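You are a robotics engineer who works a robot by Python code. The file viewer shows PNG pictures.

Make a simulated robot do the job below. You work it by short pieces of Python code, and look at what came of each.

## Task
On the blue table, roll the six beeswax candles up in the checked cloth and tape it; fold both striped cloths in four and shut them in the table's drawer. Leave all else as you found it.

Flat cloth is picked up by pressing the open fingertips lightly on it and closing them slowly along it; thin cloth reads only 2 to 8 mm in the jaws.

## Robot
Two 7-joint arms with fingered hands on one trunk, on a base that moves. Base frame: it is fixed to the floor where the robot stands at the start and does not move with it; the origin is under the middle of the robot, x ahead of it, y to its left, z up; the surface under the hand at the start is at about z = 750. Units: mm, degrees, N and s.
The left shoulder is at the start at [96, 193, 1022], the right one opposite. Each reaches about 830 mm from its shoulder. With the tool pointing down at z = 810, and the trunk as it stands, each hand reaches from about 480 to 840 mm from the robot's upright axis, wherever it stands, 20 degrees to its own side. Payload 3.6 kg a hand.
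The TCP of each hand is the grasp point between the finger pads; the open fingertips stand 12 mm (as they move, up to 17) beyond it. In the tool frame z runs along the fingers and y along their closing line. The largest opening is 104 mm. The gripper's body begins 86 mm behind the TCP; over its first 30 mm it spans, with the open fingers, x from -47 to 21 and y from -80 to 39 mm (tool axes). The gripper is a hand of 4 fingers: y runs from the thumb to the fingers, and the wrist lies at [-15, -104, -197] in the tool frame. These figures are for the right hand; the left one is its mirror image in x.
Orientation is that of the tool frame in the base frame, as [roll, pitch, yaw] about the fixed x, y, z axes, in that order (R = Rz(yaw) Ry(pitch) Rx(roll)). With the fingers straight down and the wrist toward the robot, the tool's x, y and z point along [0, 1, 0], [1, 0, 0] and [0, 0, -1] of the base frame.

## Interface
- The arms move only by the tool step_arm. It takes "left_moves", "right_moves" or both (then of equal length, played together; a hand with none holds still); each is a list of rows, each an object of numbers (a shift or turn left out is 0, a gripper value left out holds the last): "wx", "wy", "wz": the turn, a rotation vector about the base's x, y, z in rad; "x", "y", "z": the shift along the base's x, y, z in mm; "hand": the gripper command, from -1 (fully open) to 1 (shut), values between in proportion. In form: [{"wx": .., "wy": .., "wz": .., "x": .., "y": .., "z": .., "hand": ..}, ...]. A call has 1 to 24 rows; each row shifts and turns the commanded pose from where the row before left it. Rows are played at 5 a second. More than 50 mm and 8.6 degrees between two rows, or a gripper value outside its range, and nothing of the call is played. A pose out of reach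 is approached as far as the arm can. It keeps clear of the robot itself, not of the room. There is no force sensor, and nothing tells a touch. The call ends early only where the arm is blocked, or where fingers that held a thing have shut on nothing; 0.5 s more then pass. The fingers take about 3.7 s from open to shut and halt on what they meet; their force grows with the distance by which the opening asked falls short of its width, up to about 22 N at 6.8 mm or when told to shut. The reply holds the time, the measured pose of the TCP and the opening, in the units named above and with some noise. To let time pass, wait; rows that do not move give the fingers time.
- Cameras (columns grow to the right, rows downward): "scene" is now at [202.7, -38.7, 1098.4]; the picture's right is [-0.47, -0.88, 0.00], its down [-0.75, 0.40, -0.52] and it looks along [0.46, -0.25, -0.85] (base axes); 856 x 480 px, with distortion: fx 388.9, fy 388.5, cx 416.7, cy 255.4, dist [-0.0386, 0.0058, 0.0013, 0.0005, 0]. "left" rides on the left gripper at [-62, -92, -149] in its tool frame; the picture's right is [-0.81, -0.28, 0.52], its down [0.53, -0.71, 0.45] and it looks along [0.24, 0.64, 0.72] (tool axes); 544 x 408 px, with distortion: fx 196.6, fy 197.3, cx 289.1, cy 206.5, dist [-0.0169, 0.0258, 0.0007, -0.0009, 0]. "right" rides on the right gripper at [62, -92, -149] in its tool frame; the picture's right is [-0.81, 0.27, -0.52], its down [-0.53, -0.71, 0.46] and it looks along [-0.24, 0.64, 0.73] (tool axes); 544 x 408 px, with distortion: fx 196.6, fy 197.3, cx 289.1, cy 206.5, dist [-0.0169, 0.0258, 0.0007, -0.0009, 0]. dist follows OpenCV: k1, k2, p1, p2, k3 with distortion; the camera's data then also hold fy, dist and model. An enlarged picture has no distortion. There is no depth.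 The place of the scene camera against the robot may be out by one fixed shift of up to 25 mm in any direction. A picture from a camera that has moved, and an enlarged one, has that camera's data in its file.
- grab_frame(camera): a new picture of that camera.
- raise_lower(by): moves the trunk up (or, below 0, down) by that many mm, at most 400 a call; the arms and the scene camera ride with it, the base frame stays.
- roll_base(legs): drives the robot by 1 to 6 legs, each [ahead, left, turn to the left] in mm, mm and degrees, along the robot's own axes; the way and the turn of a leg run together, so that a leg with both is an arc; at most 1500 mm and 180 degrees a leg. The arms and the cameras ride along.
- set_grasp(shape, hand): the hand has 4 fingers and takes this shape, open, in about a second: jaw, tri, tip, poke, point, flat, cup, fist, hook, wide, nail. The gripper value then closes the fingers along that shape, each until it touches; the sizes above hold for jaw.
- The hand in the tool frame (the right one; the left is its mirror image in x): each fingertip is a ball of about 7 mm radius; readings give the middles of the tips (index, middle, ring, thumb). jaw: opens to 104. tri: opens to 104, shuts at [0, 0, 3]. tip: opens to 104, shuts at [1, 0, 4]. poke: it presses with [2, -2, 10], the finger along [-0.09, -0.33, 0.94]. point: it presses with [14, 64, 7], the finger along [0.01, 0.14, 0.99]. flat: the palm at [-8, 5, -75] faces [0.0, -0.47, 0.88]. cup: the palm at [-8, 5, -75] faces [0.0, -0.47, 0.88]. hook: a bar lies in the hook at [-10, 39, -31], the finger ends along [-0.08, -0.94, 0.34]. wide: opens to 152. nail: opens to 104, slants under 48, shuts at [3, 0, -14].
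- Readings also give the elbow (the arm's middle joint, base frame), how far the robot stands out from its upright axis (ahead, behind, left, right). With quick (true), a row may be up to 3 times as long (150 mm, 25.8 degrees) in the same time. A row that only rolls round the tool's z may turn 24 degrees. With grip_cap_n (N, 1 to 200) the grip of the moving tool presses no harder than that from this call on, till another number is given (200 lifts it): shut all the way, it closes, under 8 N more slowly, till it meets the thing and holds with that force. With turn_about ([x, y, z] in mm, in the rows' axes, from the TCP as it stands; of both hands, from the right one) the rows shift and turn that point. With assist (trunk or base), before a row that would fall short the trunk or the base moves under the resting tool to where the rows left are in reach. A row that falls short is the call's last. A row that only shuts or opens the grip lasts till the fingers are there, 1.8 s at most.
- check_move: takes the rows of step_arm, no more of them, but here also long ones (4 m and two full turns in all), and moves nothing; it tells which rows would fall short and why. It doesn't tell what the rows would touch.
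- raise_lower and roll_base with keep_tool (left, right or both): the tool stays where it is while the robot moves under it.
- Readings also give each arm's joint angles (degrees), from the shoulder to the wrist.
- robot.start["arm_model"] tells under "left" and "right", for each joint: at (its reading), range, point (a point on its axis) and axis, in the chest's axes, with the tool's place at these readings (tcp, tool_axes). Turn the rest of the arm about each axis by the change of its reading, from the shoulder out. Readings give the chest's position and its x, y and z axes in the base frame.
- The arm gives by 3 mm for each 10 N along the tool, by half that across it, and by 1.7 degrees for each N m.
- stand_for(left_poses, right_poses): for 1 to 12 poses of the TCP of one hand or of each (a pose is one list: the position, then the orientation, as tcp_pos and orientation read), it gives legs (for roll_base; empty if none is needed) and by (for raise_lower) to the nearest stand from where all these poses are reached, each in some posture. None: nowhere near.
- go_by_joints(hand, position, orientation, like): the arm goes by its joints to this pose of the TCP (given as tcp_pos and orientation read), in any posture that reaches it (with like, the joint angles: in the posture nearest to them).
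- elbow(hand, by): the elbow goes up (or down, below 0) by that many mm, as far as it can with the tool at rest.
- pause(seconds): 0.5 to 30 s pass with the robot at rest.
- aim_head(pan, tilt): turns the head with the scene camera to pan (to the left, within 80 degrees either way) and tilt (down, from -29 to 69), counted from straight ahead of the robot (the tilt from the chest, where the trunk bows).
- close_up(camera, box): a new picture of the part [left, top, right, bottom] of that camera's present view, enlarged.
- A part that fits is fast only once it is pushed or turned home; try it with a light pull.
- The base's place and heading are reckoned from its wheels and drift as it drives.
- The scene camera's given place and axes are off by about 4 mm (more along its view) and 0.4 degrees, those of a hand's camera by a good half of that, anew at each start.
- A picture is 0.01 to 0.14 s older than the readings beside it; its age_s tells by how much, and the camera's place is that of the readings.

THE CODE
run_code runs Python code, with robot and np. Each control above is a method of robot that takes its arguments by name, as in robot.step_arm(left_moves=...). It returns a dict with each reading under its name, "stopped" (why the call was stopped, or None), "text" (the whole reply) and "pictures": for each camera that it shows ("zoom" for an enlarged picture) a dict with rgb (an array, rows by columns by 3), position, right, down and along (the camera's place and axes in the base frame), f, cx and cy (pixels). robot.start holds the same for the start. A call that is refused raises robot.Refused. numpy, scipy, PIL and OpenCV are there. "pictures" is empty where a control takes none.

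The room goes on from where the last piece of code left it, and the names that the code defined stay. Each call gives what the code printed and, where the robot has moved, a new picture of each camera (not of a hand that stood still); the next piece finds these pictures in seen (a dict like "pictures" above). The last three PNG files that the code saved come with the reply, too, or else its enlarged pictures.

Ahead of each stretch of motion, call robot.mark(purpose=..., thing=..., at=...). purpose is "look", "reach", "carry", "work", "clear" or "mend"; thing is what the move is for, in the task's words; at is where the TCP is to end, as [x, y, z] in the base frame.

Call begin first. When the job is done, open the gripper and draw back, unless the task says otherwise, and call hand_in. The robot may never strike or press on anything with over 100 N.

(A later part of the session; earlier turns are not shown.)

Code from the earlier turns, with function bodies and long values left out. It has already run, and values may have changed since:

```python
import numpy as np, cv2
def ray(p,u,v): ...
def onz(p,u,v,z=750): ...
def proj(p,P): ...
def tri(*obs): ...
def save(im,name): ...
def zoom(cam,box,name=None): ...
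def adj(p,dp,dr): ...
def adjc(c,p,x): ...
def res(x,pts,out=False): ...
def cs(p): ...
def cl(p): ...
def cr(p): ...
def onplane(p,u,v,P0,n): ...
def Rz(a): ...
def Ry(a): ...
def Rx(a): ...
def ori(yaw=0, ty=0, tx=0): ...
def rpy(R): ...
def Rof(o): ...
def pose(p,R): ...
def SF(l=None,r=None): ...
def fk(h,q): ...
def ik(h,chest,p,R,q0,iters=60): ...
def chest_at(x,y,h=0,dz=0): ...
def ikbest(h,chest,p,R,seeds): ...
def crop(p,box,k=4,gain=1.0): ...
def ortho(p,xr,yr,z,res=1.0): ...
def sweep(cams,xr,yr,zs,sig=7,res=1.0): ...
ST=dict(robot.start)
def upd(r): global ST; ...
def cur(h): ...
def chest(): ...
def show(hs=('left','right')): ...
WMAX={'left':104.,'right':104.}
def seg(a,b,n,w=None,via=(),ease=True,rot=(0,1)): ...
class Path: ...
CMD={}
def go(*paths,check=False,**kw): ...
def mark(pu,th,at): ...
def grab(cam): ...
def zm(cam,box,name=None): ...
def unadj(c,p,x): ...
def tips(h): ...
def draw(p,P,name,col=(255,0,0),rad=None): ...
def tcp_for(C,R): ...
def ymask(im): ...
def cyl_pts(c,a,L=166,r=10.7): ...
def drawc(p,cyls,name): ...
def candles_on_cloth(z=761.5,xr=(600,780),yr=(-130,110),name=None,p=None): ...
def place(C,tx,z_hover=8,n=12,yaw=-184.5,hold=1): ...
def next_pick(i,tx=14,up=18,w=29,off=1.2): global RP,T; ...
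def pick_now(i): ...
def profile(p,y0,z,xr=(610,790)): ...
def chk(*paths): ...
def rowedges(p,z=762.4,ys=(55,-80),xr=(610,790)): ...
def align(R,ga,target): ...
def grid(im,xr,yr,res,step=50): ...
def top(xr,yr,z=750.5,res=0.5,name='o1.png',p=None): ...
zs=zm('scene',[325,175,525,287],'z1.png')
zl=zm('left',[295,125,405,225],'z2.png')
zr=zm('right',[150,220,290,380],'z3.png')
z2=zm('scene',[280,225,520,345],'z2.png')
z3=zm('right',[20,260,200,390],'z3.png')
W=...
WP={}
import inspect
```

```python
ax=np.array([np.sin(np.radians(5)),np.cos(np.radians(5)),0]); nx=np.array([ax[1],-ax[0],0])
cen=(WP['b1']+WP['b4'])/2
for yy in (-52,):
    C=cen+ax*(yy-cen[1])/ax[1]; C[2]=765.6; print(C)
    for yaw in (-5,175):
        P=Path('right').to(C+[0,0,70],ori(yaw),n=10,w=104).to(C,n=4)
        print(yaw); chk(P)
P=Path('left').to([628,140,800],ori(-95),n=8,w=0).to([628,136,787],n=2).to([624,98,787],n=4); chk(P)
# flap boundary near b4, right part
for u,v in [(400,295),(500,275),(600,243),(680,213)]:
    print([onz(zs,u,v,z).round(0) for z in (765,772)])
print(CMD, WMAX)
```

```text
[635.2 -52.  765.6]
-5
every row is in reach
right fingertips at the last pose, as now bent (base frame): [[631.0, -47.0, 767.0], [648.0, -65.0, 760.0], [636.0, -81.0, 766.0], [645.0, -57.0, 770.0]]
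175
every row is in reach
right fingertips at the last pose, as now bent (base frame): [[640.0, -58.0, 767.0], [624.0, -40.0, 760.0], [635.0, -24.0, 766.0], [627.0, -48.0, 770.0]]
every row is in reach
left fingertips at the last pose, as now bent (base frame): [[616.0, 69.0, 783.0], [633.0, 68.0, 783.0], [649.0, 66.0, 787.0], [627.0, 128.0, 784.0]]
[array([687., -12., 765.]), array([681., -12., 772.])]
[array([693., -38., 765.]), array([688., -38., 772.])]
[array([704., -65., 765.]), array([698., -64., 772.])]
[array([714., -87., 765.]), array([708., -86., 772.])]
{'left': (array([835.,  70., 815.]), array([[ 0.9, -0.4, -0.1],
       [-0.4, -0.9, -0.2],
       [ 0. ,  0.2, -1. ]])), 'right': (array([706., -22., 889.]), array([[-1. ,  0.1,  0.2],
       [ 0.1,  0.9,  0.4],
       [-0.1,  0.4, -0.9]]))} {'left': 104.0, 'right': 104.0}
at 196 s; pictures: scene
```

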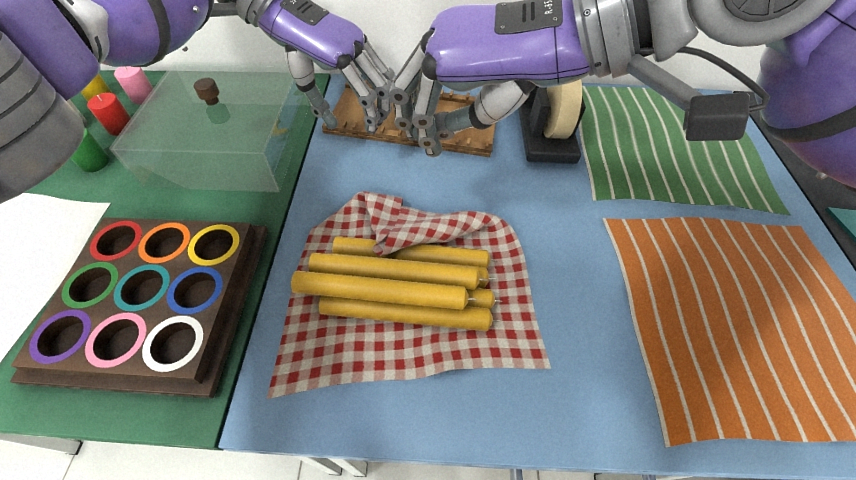

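```python
C=cen+ax*(-62-cen[1])/ax[1]; C[2]=765.6; print(C)
Pr=Path('right').to(C+[0,0,42],ori(175),n=18,w=104,rot=(0,0.8)).hold(3)
Pl=Path('left').to([627,142,800],ori(-95),n=18,w=14,via=[[740,120,835]]).hold(3)
t=chk(Pl,Pr)
if 'every row' in t:
    mark('mend','six beeswax candles',C)
    go(Pl,Pr)
show(['left','right'])
print(tips('right').round(1)); print(tips('left').round(1))
```

```text
[634.3 -62.  765.6]
every row is in reach
left fingertips at the last pose, as now bent (base frame): [[618.0, 113.0, 796.0], [635.0, 112.0, 796.0], [651.0, 110.0, 800.0], [630.0, 172.0, 797.0]]
right fingertips at the last pose, as now bent (base frame): [[639.0, -68.0, 808.0], [623.0, -50.0, 801.0], [634.0, -34.0, 807.0], [626.0, -58.0, 811.0]]
t 200.2 stopped None base [217.4, -12.5, -0.1] chest [298.7, -15.2, 1033.6]
  left [626.3, 142.8, 800.1] [180.0, 0.5, -5.1] w 14.0 q [121.2, 68.6, -88.3, 121.4, 114.1, -62.1, -49.6] el [455.0, 457.0, 1009.0]
  right [634.4, -62.6, 807.4] [180.0, 0.2, -95.2] w 97.9 q [119.0, 25.1, -82.6, 94.3, 119.6, -103.3, -100.6] el [607.0, -314.0, 985.0]
[[576.1 -63.3 804.3]
 [577.  -46.  803.1]
 [578.  -29.4 807.5]
 [693.1 -68.4 805.3]]
[[619.3 129.1 796. ]
 [635.4 127.8 796.4]
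 [653.4 126.4 800.1]
 [626.9 157.8 797. ]]
at 200 s; pictures: scene, right, left
```

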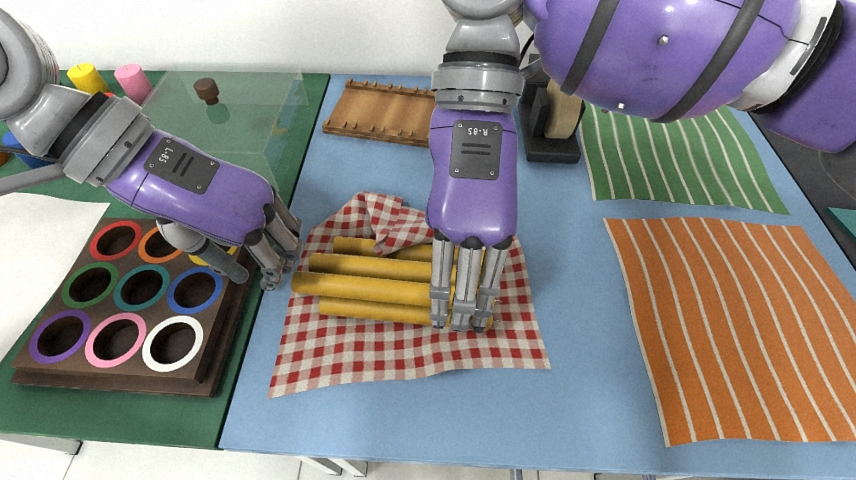

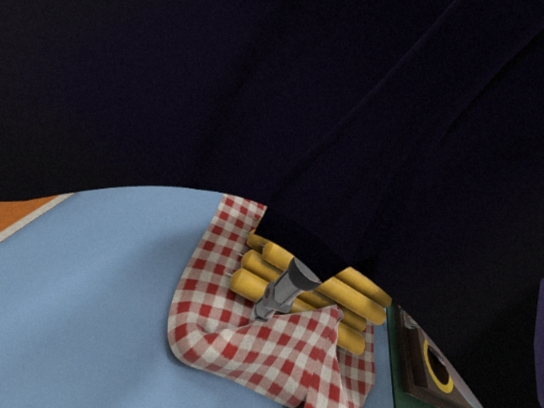

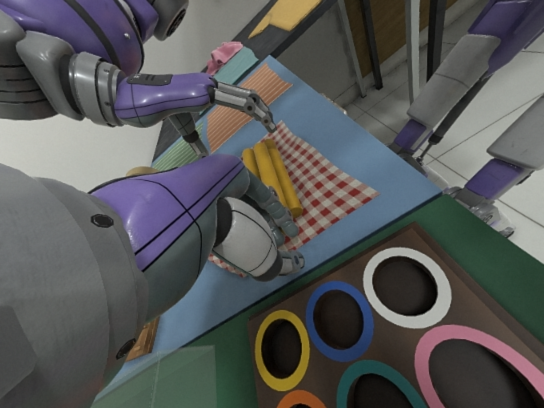

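```python
zr2=zm('right',[160,270,360,408],'z1.png')
zs2=zm('scene',[280,180,540,360],'z2.png')
print(zr2['position'])
```

```text
[ 721.5 -133.9  957.8]
at 200 s; pictures: z1.png, z2.png
```

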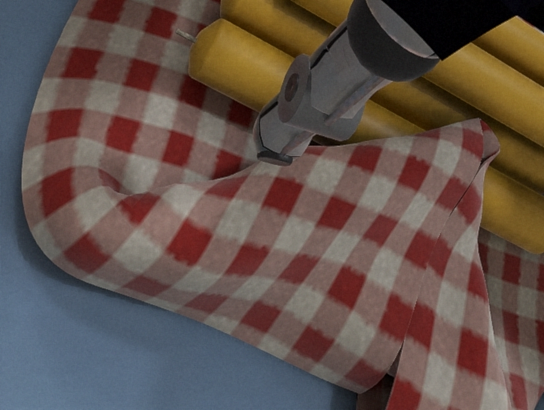

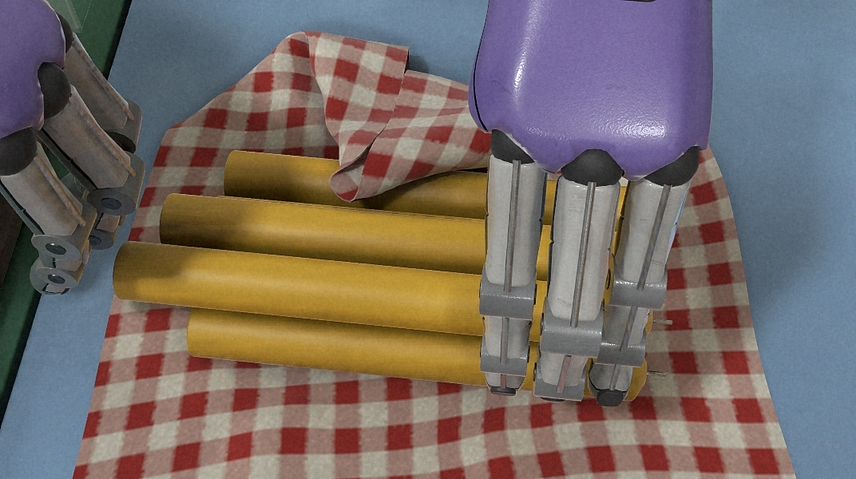

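```python
C2=C+[0.6,0,0]
Pr=Path('right').to(C2,n=5,w=104).hold(1,w=98).hold(1,w=93).hold(1,w=88).hold(1,w=84).hold(2)
Pl=Path('left').to([625,139,787.5],n=5)
mark('mend','six beeswax candles',C2)
go(Pl,Pr,grip_cap_n=7)
show(['left','right'])
print(tips('right').round(1)); print(tips('left').round(1))
zs2=zm('scene',[280,180,540,360],'z2.png')
```

```text
t 212.8 stopped None base [217.3, -12.5, 0.0] chest [298.0, -15.2, 1036.0]
  left [624.9, 138.5, 787.6] [-180.0, 0.5, -5.2] w 14.0 q [119.7, 67.9, -89.7, 121.4, 112.4, -60.0, -49.7] el [458.0, 455.0, 1007.0]
  right [634.7, -62.0, 765.8] [180.0, 0.2, -95.1] w 94.0 q [114.4, 24.7, -84.5, 92.8, 114.8, -101.0, -103.6] el [603.0, -312.0, 964.0]
[[582.7 -64.1 760.5]
 [582.  -46.4 761.2]
 [584.1 -30.  766.2]
 [684.5 -66.5 761.9]]
[[617.9 124.8 783.5]
 [633.9 123.5 783.9]
 [651.9 122.1 787.6]
 [625.5 153.5 784.5]]
at 213 s; pictures: scene, right, left, z2.png
```

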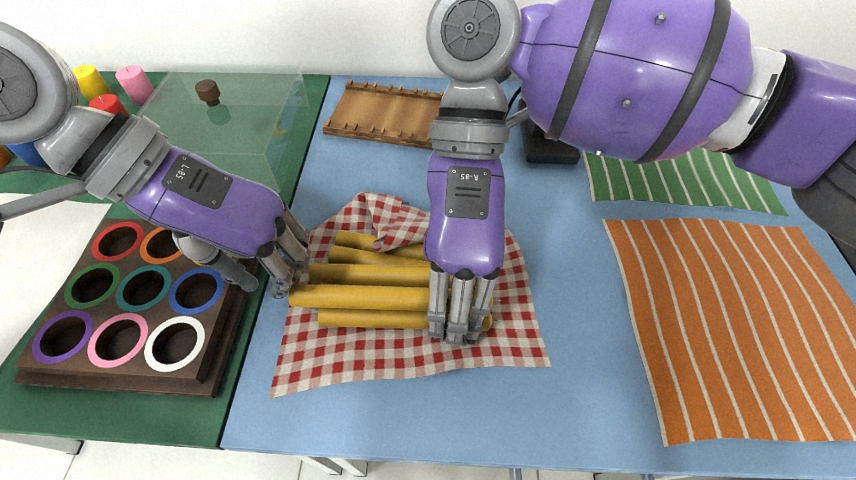

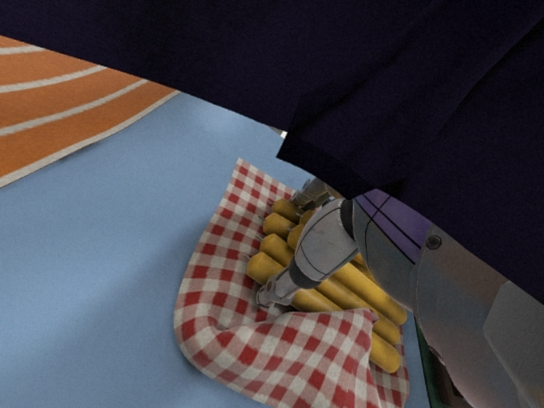

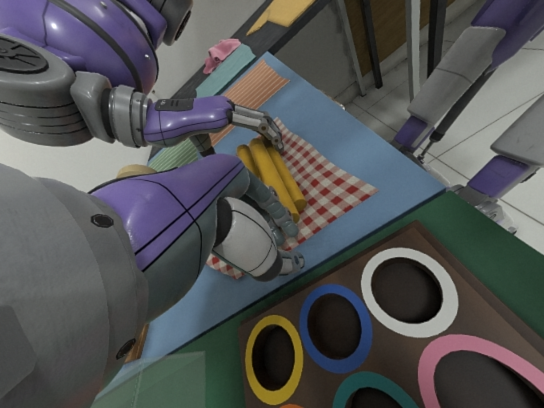

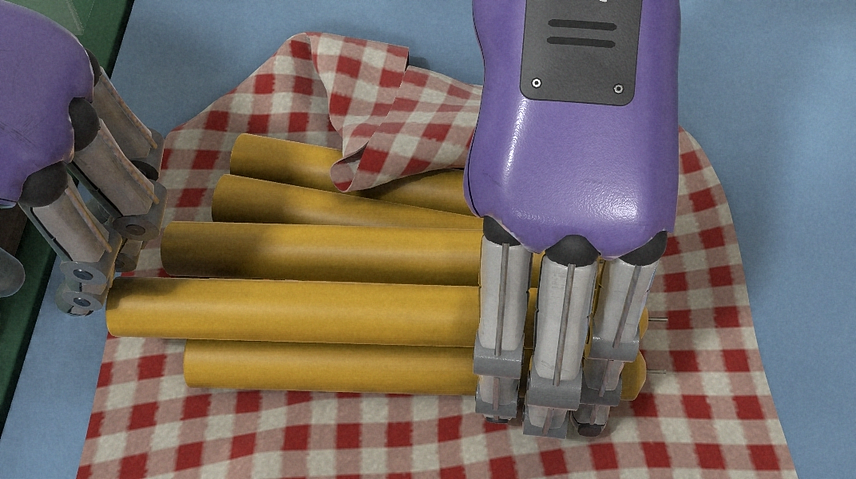

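```python
za=zm('scene',[280,215,400,340],'z1.png')
zb=zm('left',[230,125,330,235],'z2.png')
zc=zm('right',[230,180,420,390],'z3.png')
```

```text
at 216 s; pictures: z1.png, z2.png, z3.png
```

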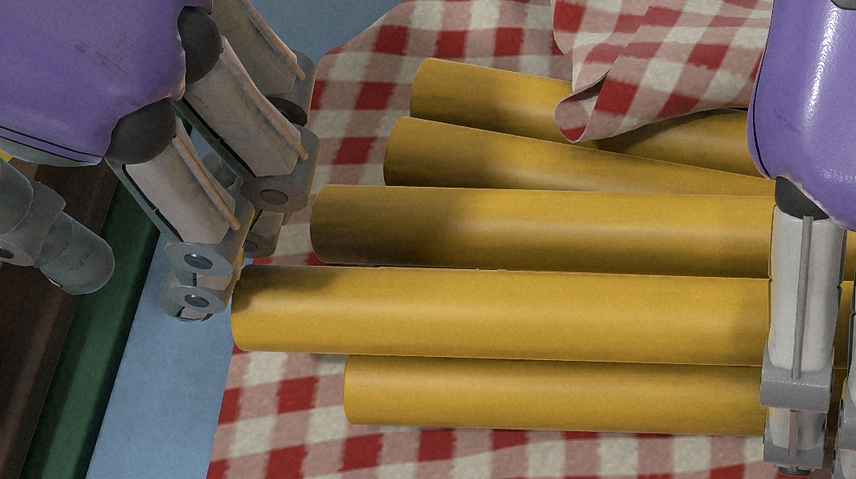

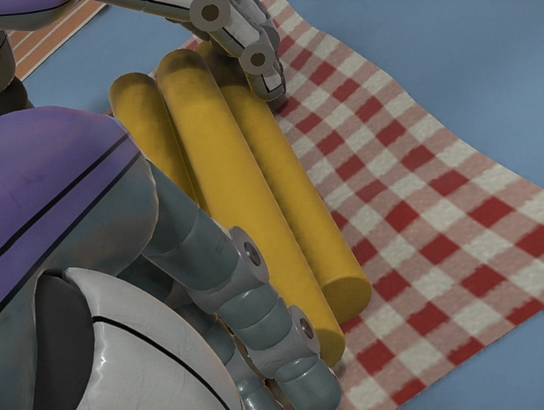

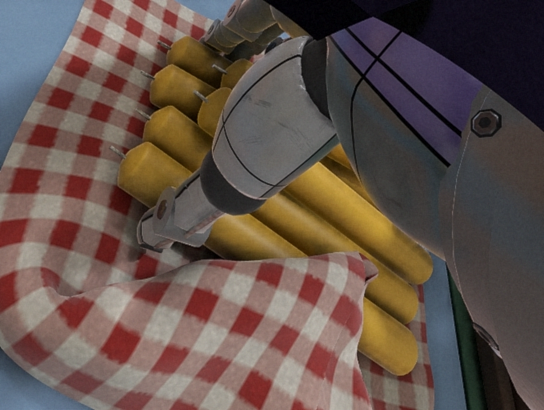

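```python
print('b4',tri((za,419,90),(zc,402,356)))
print('b3',tri((za,393,150),(zc,403,303)))
print('t2',tri((za,320,224),(zc,417,266)))
for k,(u,v) in {'b4':(419,90),'b3':(393,150),'t2':(320,224),'t1':(240,308),'b1':(352,390)}.items():
    print(k,[onz(za,u,v,z).round(1) for z in (762.5,772,781)])
print('b1 left cam',tri((za,352,390),(zb,341,299)))
for k,(u,v) in {'b4':(124,155),'b3':(150,116),'b2':(155,79),'b1':(172,49)}.items(): print(k,onz(zc,u,v,762.5).round(1))
# candle widths in the scene picture tell the heights
print(za['position'],za['f'])
for k,(u,v0,v1,z) in {'t2 L':(380,185,266,772),'t2 M':(700,194,275,776),'t1 L':(300,265,352,781),'t1 M':(700,277,365,781)}.items():
    o,w0=ray(za,u,v0); o,w1=ray(za,u,v1); a=np.arccos(w0@w1); d=11.1/np.sin(a/2); w=(w0+w1)/np.linalg.norm(w0+w1); print(k,(o+w*d).round(1))
```

```text
b4 (array([697.5,  79.2, 760.9]), [0.4, 0.4])
b3 (array([674.3,  83.3, 762.2]), [1.1, 1.1])
t2 (array([650.9, 101.4, 760.6]), [0.5, 0.5])
b4 [array([696.7,  79.1, 762.5]), array([689.7,  76.7, 772. ]), array([683. ,  74.4, 781. ])]
b3 [array([675.2,  84. , 762.5]), array([668.7,  81.5, 772. ]), array([662.6,  79.1, 781. ])]
t2 [array([650.2, 101.1, 762.5]), array([644.4,  98.2, 772. ]), array([638.9,  95.3, 781. ])]
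t1 [array([623.8, 118.5, 762.5]), array([618.7, 115. , 772. ]), array([613.9, 111.8, 781. ])]
b1 [array([600. ,  85.1, 762.5]), array([595.5,  82.6, 772. ]), array([591.3,  80.1, 781. ])]
b1 left cam (array([602.9,  85.1, 761.3]), [2.2, 2.2])
b4 [660.7 -90.5 762.5]
b3 [639.  -85.  762.5]
b2 [619.8 -88.4 762.5]
b1 [598.3 -85.  762.5]
[ 435.4   -9.5 1114.2] 1480.1
t2 L [647.2  83.3 766.8]
t2 M [645.5  -4.6 765.6]
t1 L [615.7  97.7 777.4]
t1 M [611.5  -5.  779.5]
at 216 s; pictures: none, as the robot has not moved
```

```python
Pl=Path('left').to([646,55,818],ori(-4),n=13,w=104,via=[[628,135,815]],rot=(0.15,1))
t=chk(Pl)
if 'every row' in t:
    mark('mend','six beeswax candles',[646,55,765])
    go(Pl)
    upd(robot.set_grasp(shape='wide',hand='left')); WMAX['left']=152.
show(['left','right'])
print(ST['left_fingertips']); print(tips('left').round(1))
za=zm('scene',[270,180,510,360],'z1.png')
```

```text
every row is in reach
left fingertips at the last pose, as now bent (base frame): [[660.0, 48.0, 814.0], [661.0, 65.0, 814.0], [663.0, 82.0, 818.0], [632.0, 56.0, 815.0]]
t 222.8 stopped None base [217.4, -12.5, -0.1] chest [298.3, -15.2, 1034.6]
  left [646.3, 55.4, 817.6] [-179.9, -0.1, 86.1] w 150.2 q [125.6, 42.4, -90.7, 142.3, 51.6, -93.5, 94.9] el [565.0, 366.0, 1017.0]
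  right [634.8, -62.1, 765.6] [180.0, 0.2, -95.1] w 92.8 q [114.6, 24.7, -84.4, 93.0, 114.9, -101.0, -103.5] el [604.0, -312.0, 962.9]
[[-5.4, 81.5, -13.5], [11.2, 83.2, -11.8], [27.6, 81.1, -15.0], [0.0, -83.2, -14.4]]
[[727.3  44.4 830.9]
 [730.1  60.9 829.3]
 [729.1  77.4 832.5]
 [563.3  61.  832.1]]
at 223 s; pictures: scene, left, z1.png
```

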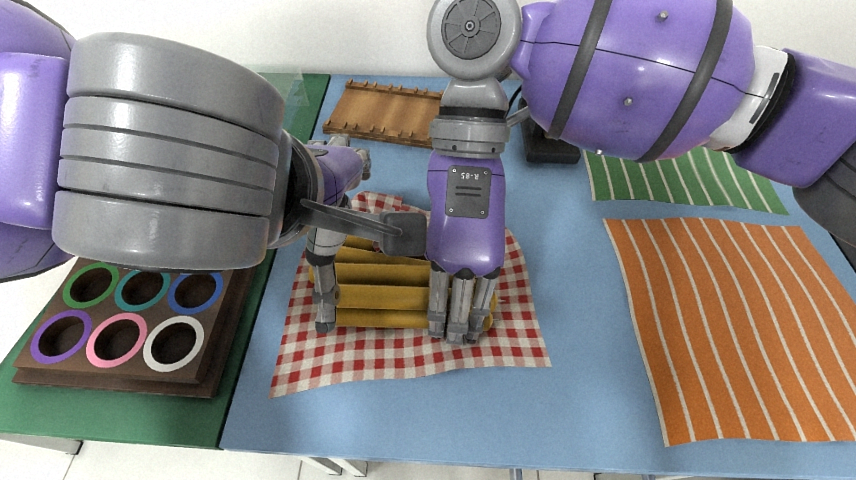

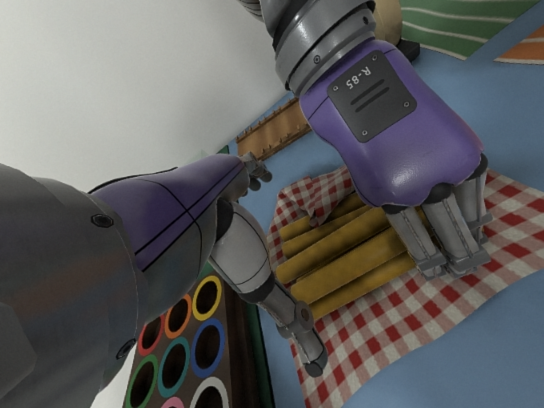

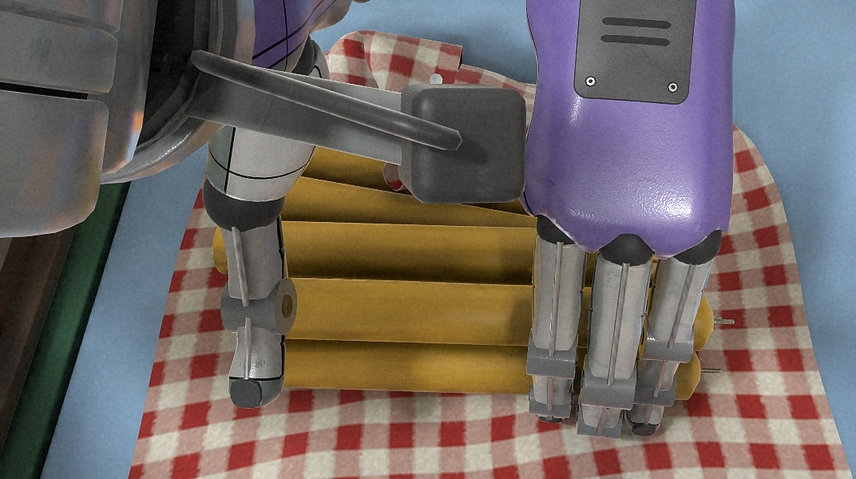

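```python
Pl=Path('left').to([646.5,56,785],n=6,w=126).hold(1)
go(Pl,grip_cap_n=200)
show(['left','right'])
print(ST['left_fingertips']); print(tips('left').round(1))
za=zm('left',[230,140,450,380],'z1.png')
```

```text
t 227.2 stopped None base [217.4, -12.5, -0.1] chest [298.2, -15.2, 1035.1]
  left [646.1, 55.4, 785.4] [-179.9, -0.1, 86.1] w 126.0 q [122.0, 42.3, -95.3, 141.7, 44.6, -91.6, 96.1] el [564.0, 365.0, 1000.0]
  right [634.7, -62.0, 765.7] [180.0, 0.2, -95.1] w 93.2 q [114.6, 24.7, -84.4, 92.9, 114.9, -101.0, -103.6] el [604.0, -312.0, 964.0]
[[-5.7, 69.9, -3.7], [12.0, 69.7, -2.7], [28.0, 70.9, -5.3], [0.5, -70.3, -4.4]]
[[715.5  45.  789. ]
 [716.5  62.6 788. ]
 [718.7  78.5 790.6]
 [576.   60.7 789.9]]
at 228 s; pictures: scene, left, z1.png
```

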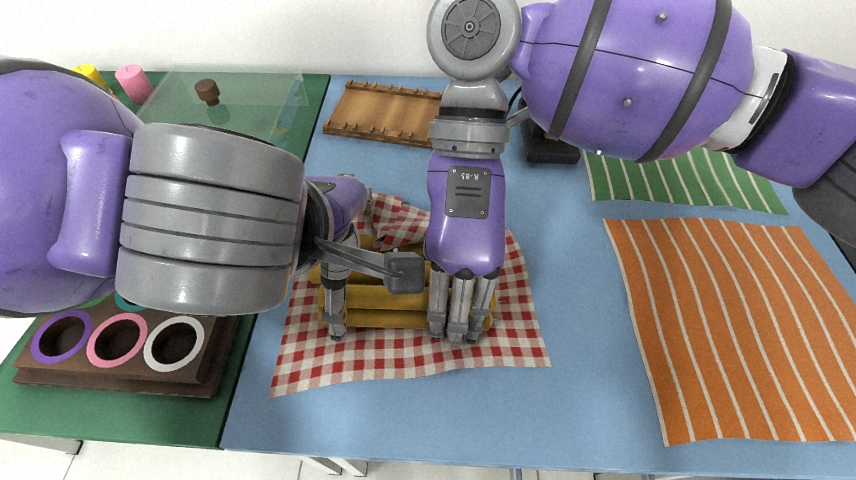

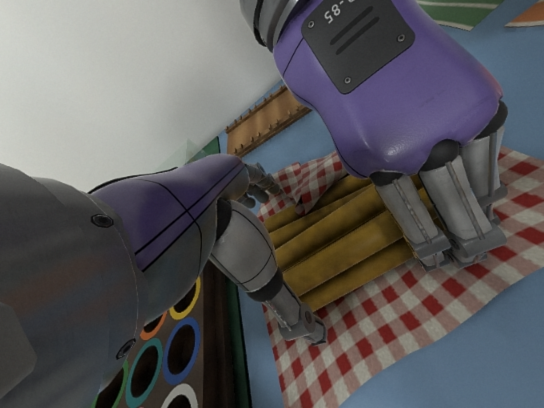

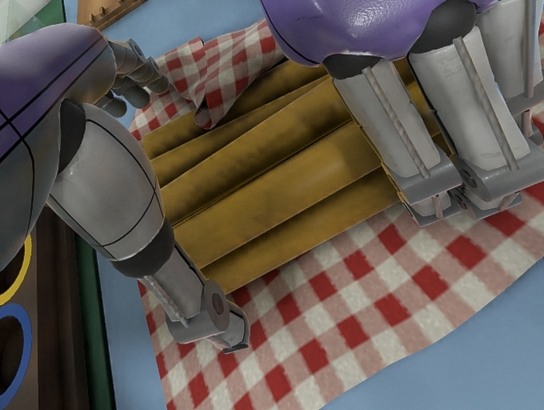

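```python
Pl=Path('left').to([646.5,58.5,759.3],n=4,w=126)
for w,x,z,yw in [(120,646,760.5,-4),(113,644.5,762.2,-4),(106,641.5,764,-3.5),(99,638.5,765.2,-3),(93,636,766.1,-2),(88,634,766.6,-1.5),(84,633.5,766.8,-1)]:
    Pl.to([x,57,z],ori(yw),n=1,w=w).hold(1)
Pl.hold(1)
go(Pl)
show(['left','right'])
print(tips('left').round(1)); print(tips('right').round(1))
za=zm('left',[230,140,450,380],'z1.png'); zb=zm('scene',[270,180,510,360],'z2.png'); zc=zm('right',[230,180,420,390],'z3.png')
```

```text
t 234.0 stopped None base [217.4, -12.5, 0.0] chest [298.5, -15.2, 1033.8]
  left [634.3, 56.9, 766.8] [179.7, 0.1, 89.0] w 92.4 q [119.6, 41.0, -97.9, 143.4, 40.0, -94.8, 101.6] el [567.0, 360.0, 986.0]
  right [634.5, -62.1, 765.4] [-180.0, 0.2, -94.8] w 88.1 q [114.7, 24.7, -84.4, 93.0, 115.0, -101.2, -103.6] el [604.0, -312.0, 963.0]
[[684.7  49.9 761.7]
 [686.4  66.7 763.1]
 [683.9  84.1 767.9]
 [590.   57.6 761.8]]
[[584.2 -64.4 760.4]
 [584.8 -46.8 761.1]
 [585.2 -30.8 765. ]
 [682.9 -66.2 762. ]]
at 235 s; pictures: scene, right, left, z1.png, z2.png, z3.png
```

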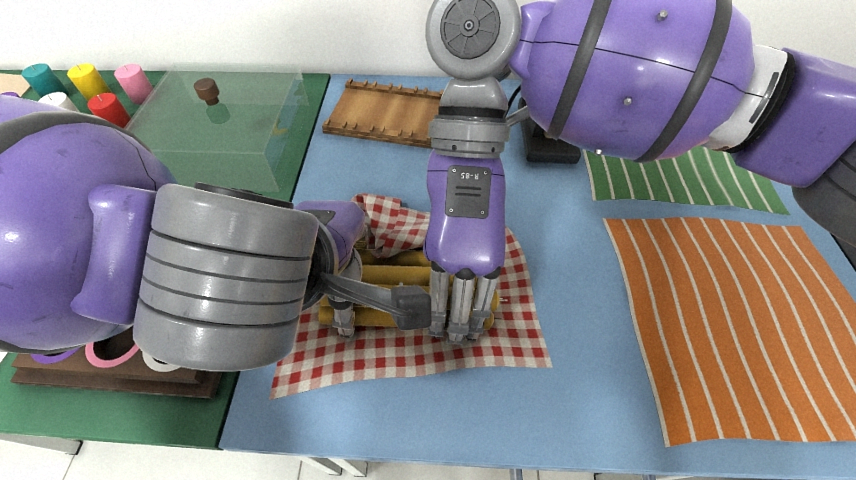

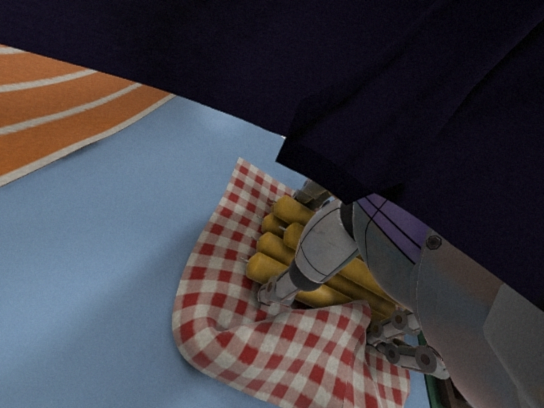

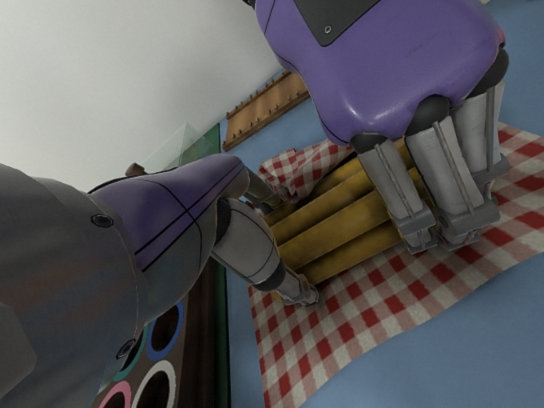

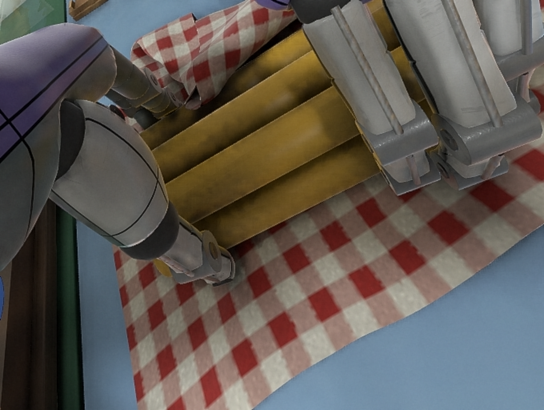

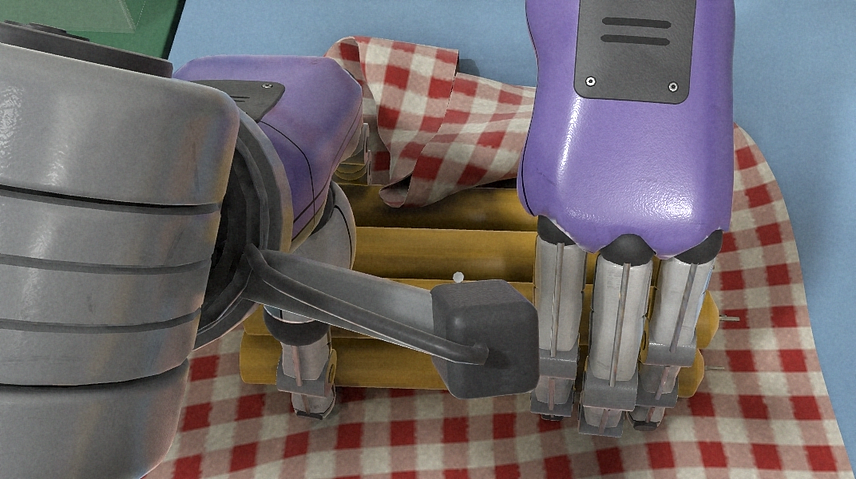

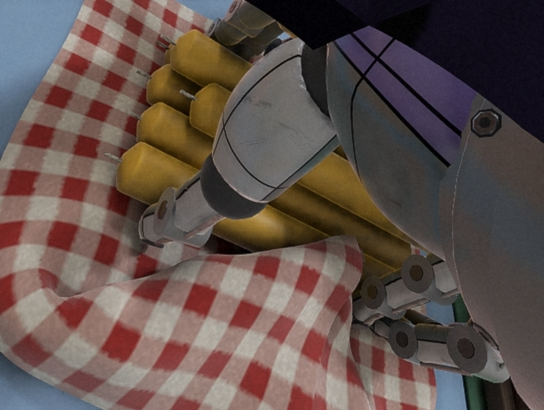

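```python
z4=zm('right',[255,190,325,290],'z1.png')
z5=zm('scene',[470,270,530,350],'z2.png')
z6=zm('scene',[295,280,375,350],'z3.png')
```

```text
at 238 s; pictures: z1.png, z2.png, z3.png
```

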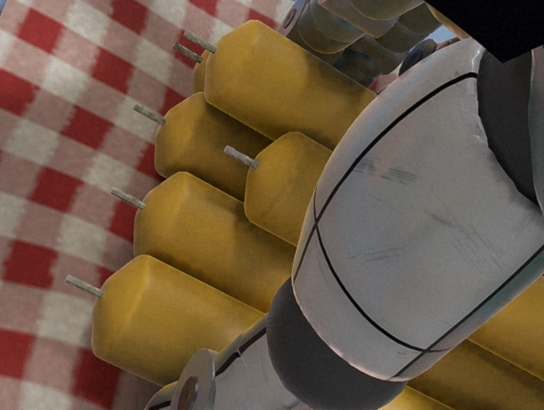

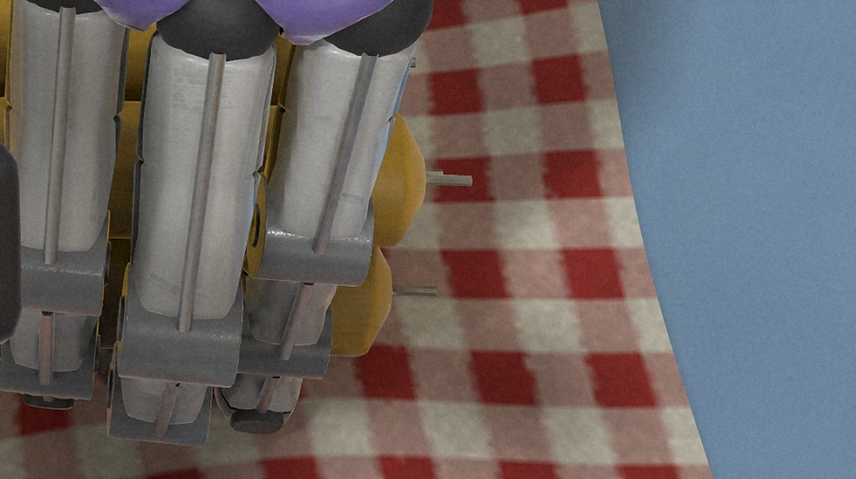

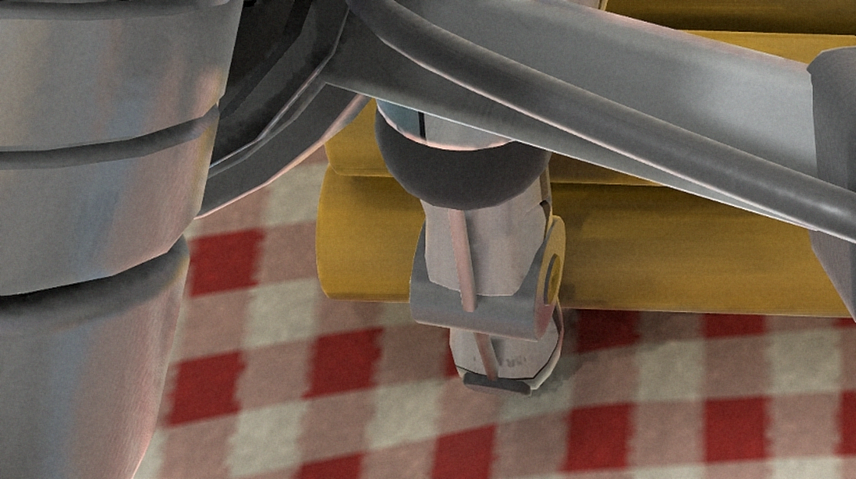

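```python
print('t1',tri((z4,215,49),(z5,428,179)))
print('b1',tri((z4,201,60),(z5,393,290)))
for k,(u,v,z) in {'b1':(201,60,762.5),'b2':(164,122,762.5),'b3':(143,206,762.5),'b4':(102,294,762.5),'t2':(255,164,781.5),'t1':(215,49,781.5)}.items(): print(k,onz(z4,u,v,z).round(1))
print('b1 left',onz(z6,322,233,762.5).round(1))
```

```text
t1 (array([609.4, -90.4, 780.7]), [0.0, 0.0])
b1 (array([598.8, -86.9, 761.7]), [0.1, 0.1])
b1 [599.4 -87.2 762.5]
b2 [620.9 -90.7 762.5]
b3 [642.5 -88.8 762.5]
b4 [663.7 -90.7 762.5]
t2 [632.2 -74.1 781.5]
t1 [610.  -90.6 781.5]
b1 left [602.4  85.4 762.5]
at 238 s; pictures: none, as the robot has not moved
```

```python
pl0,Rl0=CMD['left']; pr0,Rr0=CMD['right']
Pl=Path('left').hold(1,w=92).hold(1,w=98).hold(1,w=102).hold(1).to(pl0+[0,0,45],n=4)
Pr=Path('right').hold(1,w=92).hold(1,w=98).hold(1,w=102).hold(1).to(pr0+[0,0,45],n=4)
Pl.to([795,75,835],ori(-100,tx=-8),n=14,w=45)
Pr.to([715,-10,835],ori(88),n=14,w=48)
t=chk(Pl,Pr)
if 'every row' in t:
    mark('reach','checked cloth',[700,15,770])
    go(Pl,Pr)
show(['left','right'])
zs=zm('scene',[280,170,540,350],'z1.png')
```

```text
left hand would fall short: row 7 (row 7: joint 4 at its end (1 is at the shoulder); short by 8.0 mm and 0.0 degrees; another posture of the arm reaches the last pose; with assist the robot looks for a place from which the rows are in reach)
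left fingertips at the last pose, as now bent (base frame): [[780.0, 26.0, 837.0], [797.0, 22.0, 838.0], [814.0, 23.0, 840.0], [803.0, 119.0, 824.0]]
right fingertips at the last pose, as now bent (base frame): [[712.0, 40.0, 830.0], [730.0, 41.0, 831.0], [745.0, 40.0, 834.0], [714.0, -58.0, 831.0]]
t 234.0 stopped None base [217.4, -12.5, 0.0] chest [298.5, -15.2, 1033.8]
  left [634.3, 56.9, 766.8] [179.7, 0.1, 89.0] w 92.4 q [119.6, 41.0, -97.9, 143.4, 40.0, -94.8, 101.6] el [567.0, 360.0, 986.0]
  right [634.5, -62.1, 765.4] [-180.0, 0.2, -94.8] w 88.1 q [114.7, 24.7, -84.4, 93.0, 115.0, -101.2, -103.6] el [604.0, -312.0, 963.0]
at 241 s; pictures: scene, z1.png
```

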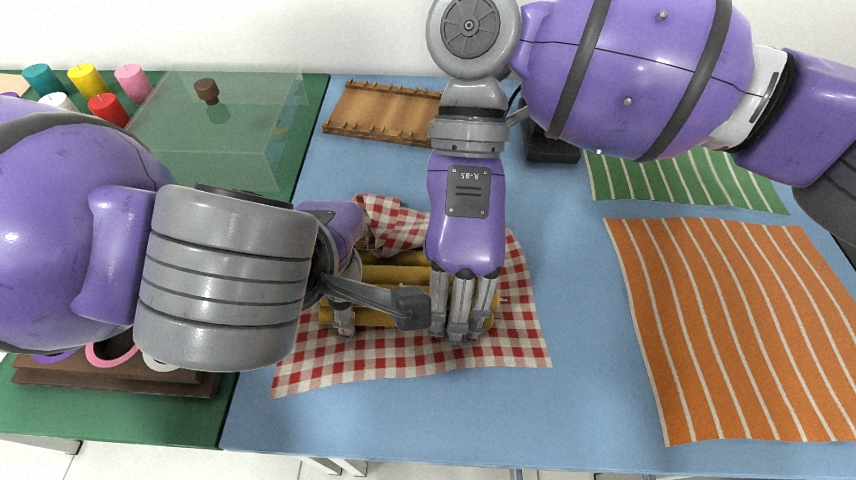

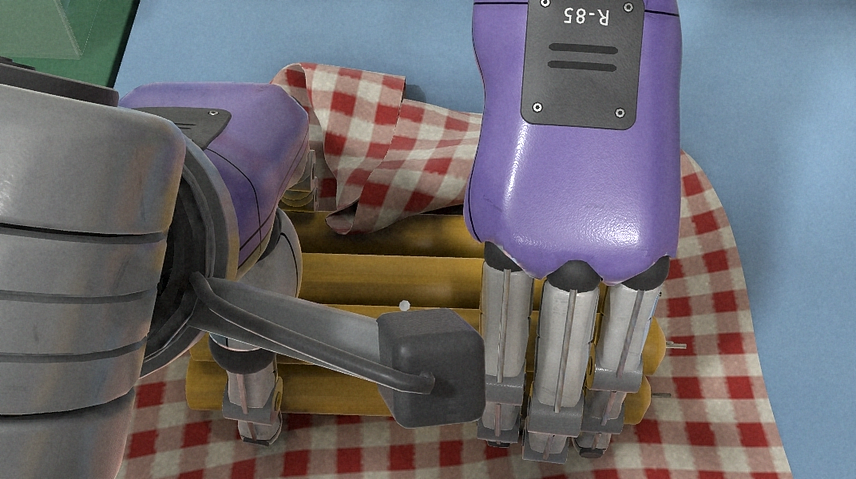

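```python
Pl=Path('left').hold(1,w=92).hold(1,w=99).hold(1,w=106).hold(1,w=110).to(pl0+[5,1,14],n=2,w=114,ease=False).to(pl0+[14,3,42],n=2,ease=False)
Pr=Path('right').hold(1,w=92).hold(1,w=98).hold(1,w=102).hold(1).to(pr0+[0,0,45],n=4)
Pl.to([795,85,840],ori(-100,tx=-8),n=14,w=45)
Pr.to([715,-20,835],ori(88),n=14,w=48)
t=chk(Pl,Pr)
if 'every row' in t:
    mark('reach','checked cloth',[700,15,770])
    go(Pl,Pr)
show(['left','right'])
zs=zm('scene',[280,170,540,350],'z1.png')
```

```text
every row is in reach
left fingertips at the last pose, as now bent (base frame): [[780.0, 36.0, 842.0], [797.0, 32.0, 843.0], [814.0, 32.0, 847.0], [802.0, 128.0, 829.0]]
right fingertips at the last pose, as now bent (base frame): [[712.0, 30.0, 830.0], [730.0, 31.0, 831.0], [746.0, 30.0, 835.0], [714.0, -68.0, 831.0]]
t 249.7 stopped None base [217.3, -12.5, 0.0] chest [298.4, -15.1, 1034.3]
  left [794.4, 84.9, 840.6] [171.9, -0.4, -10.2] w 45.2 q [121.4, 38.3, -80.8, 72.8, 125.9, -76.4, -70.0] el [577.0, 348.0, 1002.0]
  right [715.9, -19.3, 834.8] [-180.0, -0.1, 177.5] w 47.6 q [123.0, 37.1, -83.4, 102.6, 103.3, -60.9, -25.5] el [580.0, -373.0, 1008.0]
at 250 s; pictures: scene, right, left, z1.png
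```

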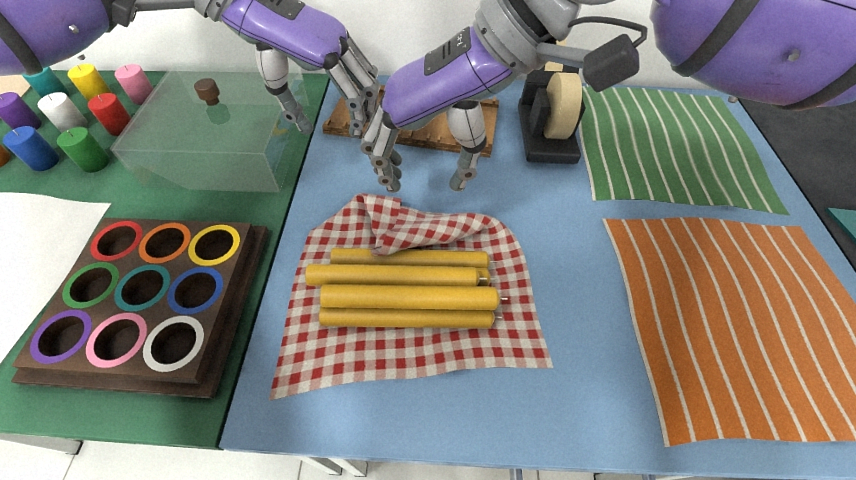

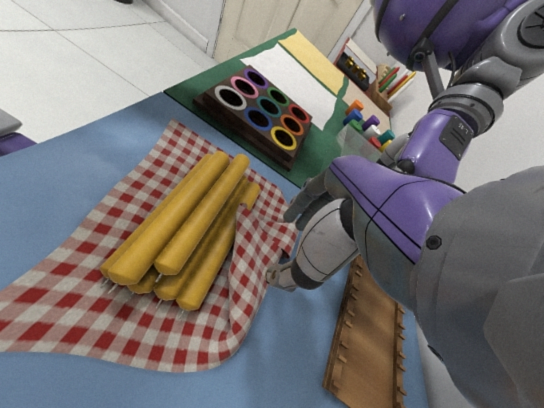

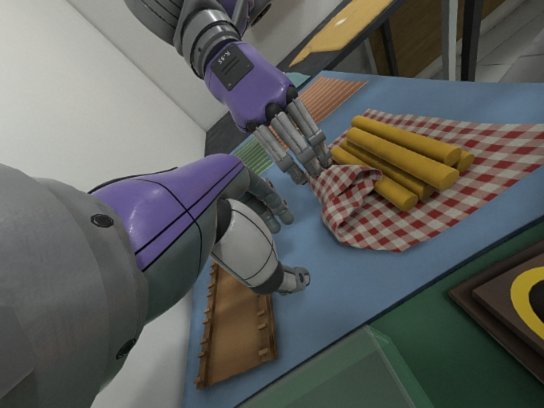

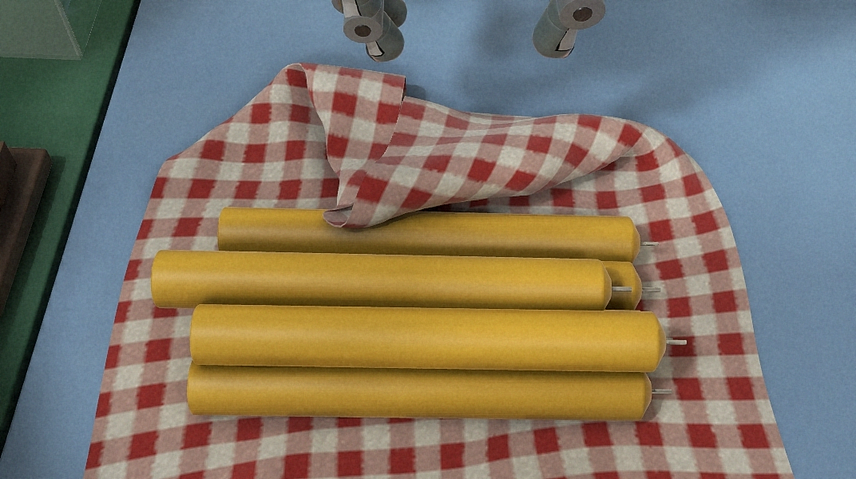

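```python
zs=zm('scene',[335,180,495,270],'z1.png')
zl=zm('left',[300,150,420,260],'z2.png')
zr=zm('right',[190,170,310,300],'z3.png')
```

```text
at 250 s; pictures: z1.png, z2.png, z3.png
```

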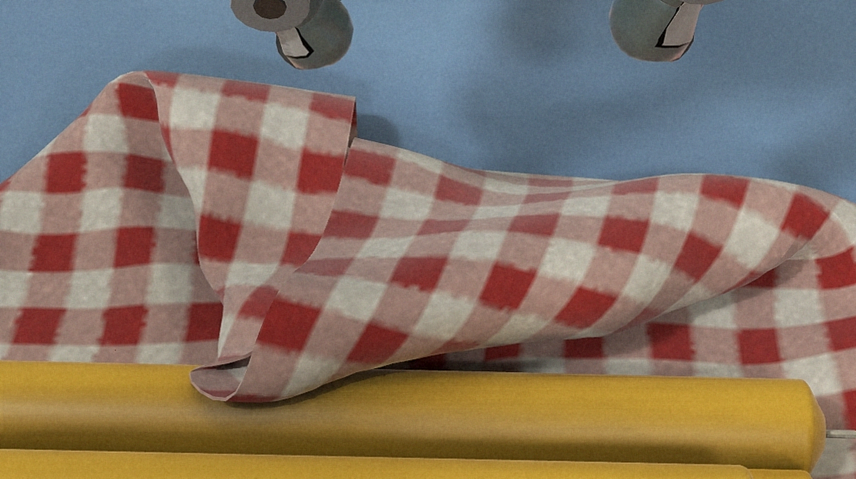

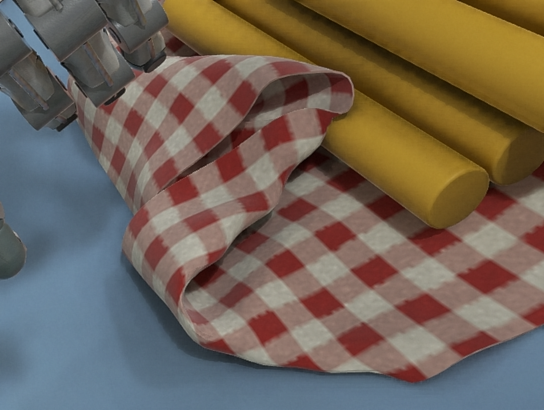

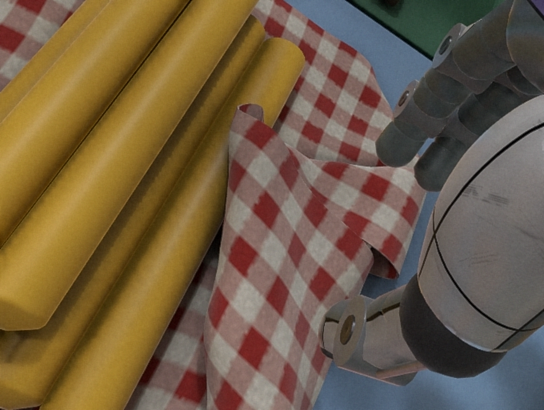

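```python
print('tip',tri((zs,197,378),(zl,352,92),(zr,252,106)))
print('right ear edge a',tri((zs,277,290),(zl,240,122),(zr,293,152)))
print('red sq',tri((zs,287,325),(zl,262,78),(zr,262,168)))
print('left loop edge',tri((zs,355,100),(zl,125,245),(zr,396,270)))
print('apex',tri((zs,143,75),(zl,182,292)))
print('left diag',tri((zs,222,292),(zl,288,176)))
print('left red',tri((zs,232,154),(zl,207,238),(zr,377,185)))
print('right red',tri((zs,505,284),(zr,262,278)))
```

```text
tip (array([667.8,  36. , 778.4]), [1.0, 0.6, 0.7])
right ear edge a (array([692.8,  20.9, 781.3]), [4.5, 7.7, 3.9])
red sq (array([681. ,  13.5, 782.7]), [6.7, 4.8, 3.2])
left loop edge (array([757. ,   9. , 761.8]), [0.4, 1.6, 1.6])
apex (array([752.6,  54.4, 775.4]), [1.1, 1.1])
left diag (array([699.2,  35.1, 765.1]), [0.1, 0.1])
left red (array([733.6,  36.4, 769.2]), [1.7, 1.2, 1.9])
right red (array([699.8, -23.6, 769. ]), [1.4, 1.4])
at 250 s; pictures: none, as the robot has not moved
```

```python
Rg=ori(88,ty=-22,tx=-3)
G=np.array([694,19,769.5])
Pr=Path('right').to(G,Rg,n=9,w=48,via=[[697,15,805]],rot=(0,0.7))
for w in (42,36,30,24,18,12,6,0): Pr.hold(1,w=w)
Pr.hold(2,w=0)
t=chk(Pr)
if 'every row' in t:
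    mark('reach','checked cloth',G)
    go(Pr,grip_cap_n=9)
show(['right']); print(tips('right').round(1)); print(ST['right_fingertips'])
zs=zm('scene',[300,160,520,300],'z1.png'); zl=zm('left',[280,120,440,270],'z2.png')
```

```text
every row is in reach
right fingertips at the last pose, as now bent (base frame): [[691.0, 50.0, 765.0], [707.0, 49.0, 772.0], [721.0, 49.0, 782.0], [694.0, -13.0, 765.0]]
t 254.7 stopped None base [217.4, -12.5, -0.1] chest [298.6, -15.2, 1033.8]
  right [693.9, 18.9, 769.9] [176.8, 22.1, 176.8] w 11.3 q [116.8, 37.8, -92.7, 122.0, 57.2, -46.0, -1.0] el [574.0, -376.0, 975.0]
[[689.7  30.1 765.7]
 [706.   31.2 772.2]
 [720.3  25.7 779.5]
 [692.6  13.2 768.7]]
[[6.1, 10.8, 2.7], [-11.4, 12.8, 2.9], [-27.7, 8.2, 1.3], [1.3, -5.8, 0.4]]
at 255 s; pictures: scene, right, z1.png, z2.png
```

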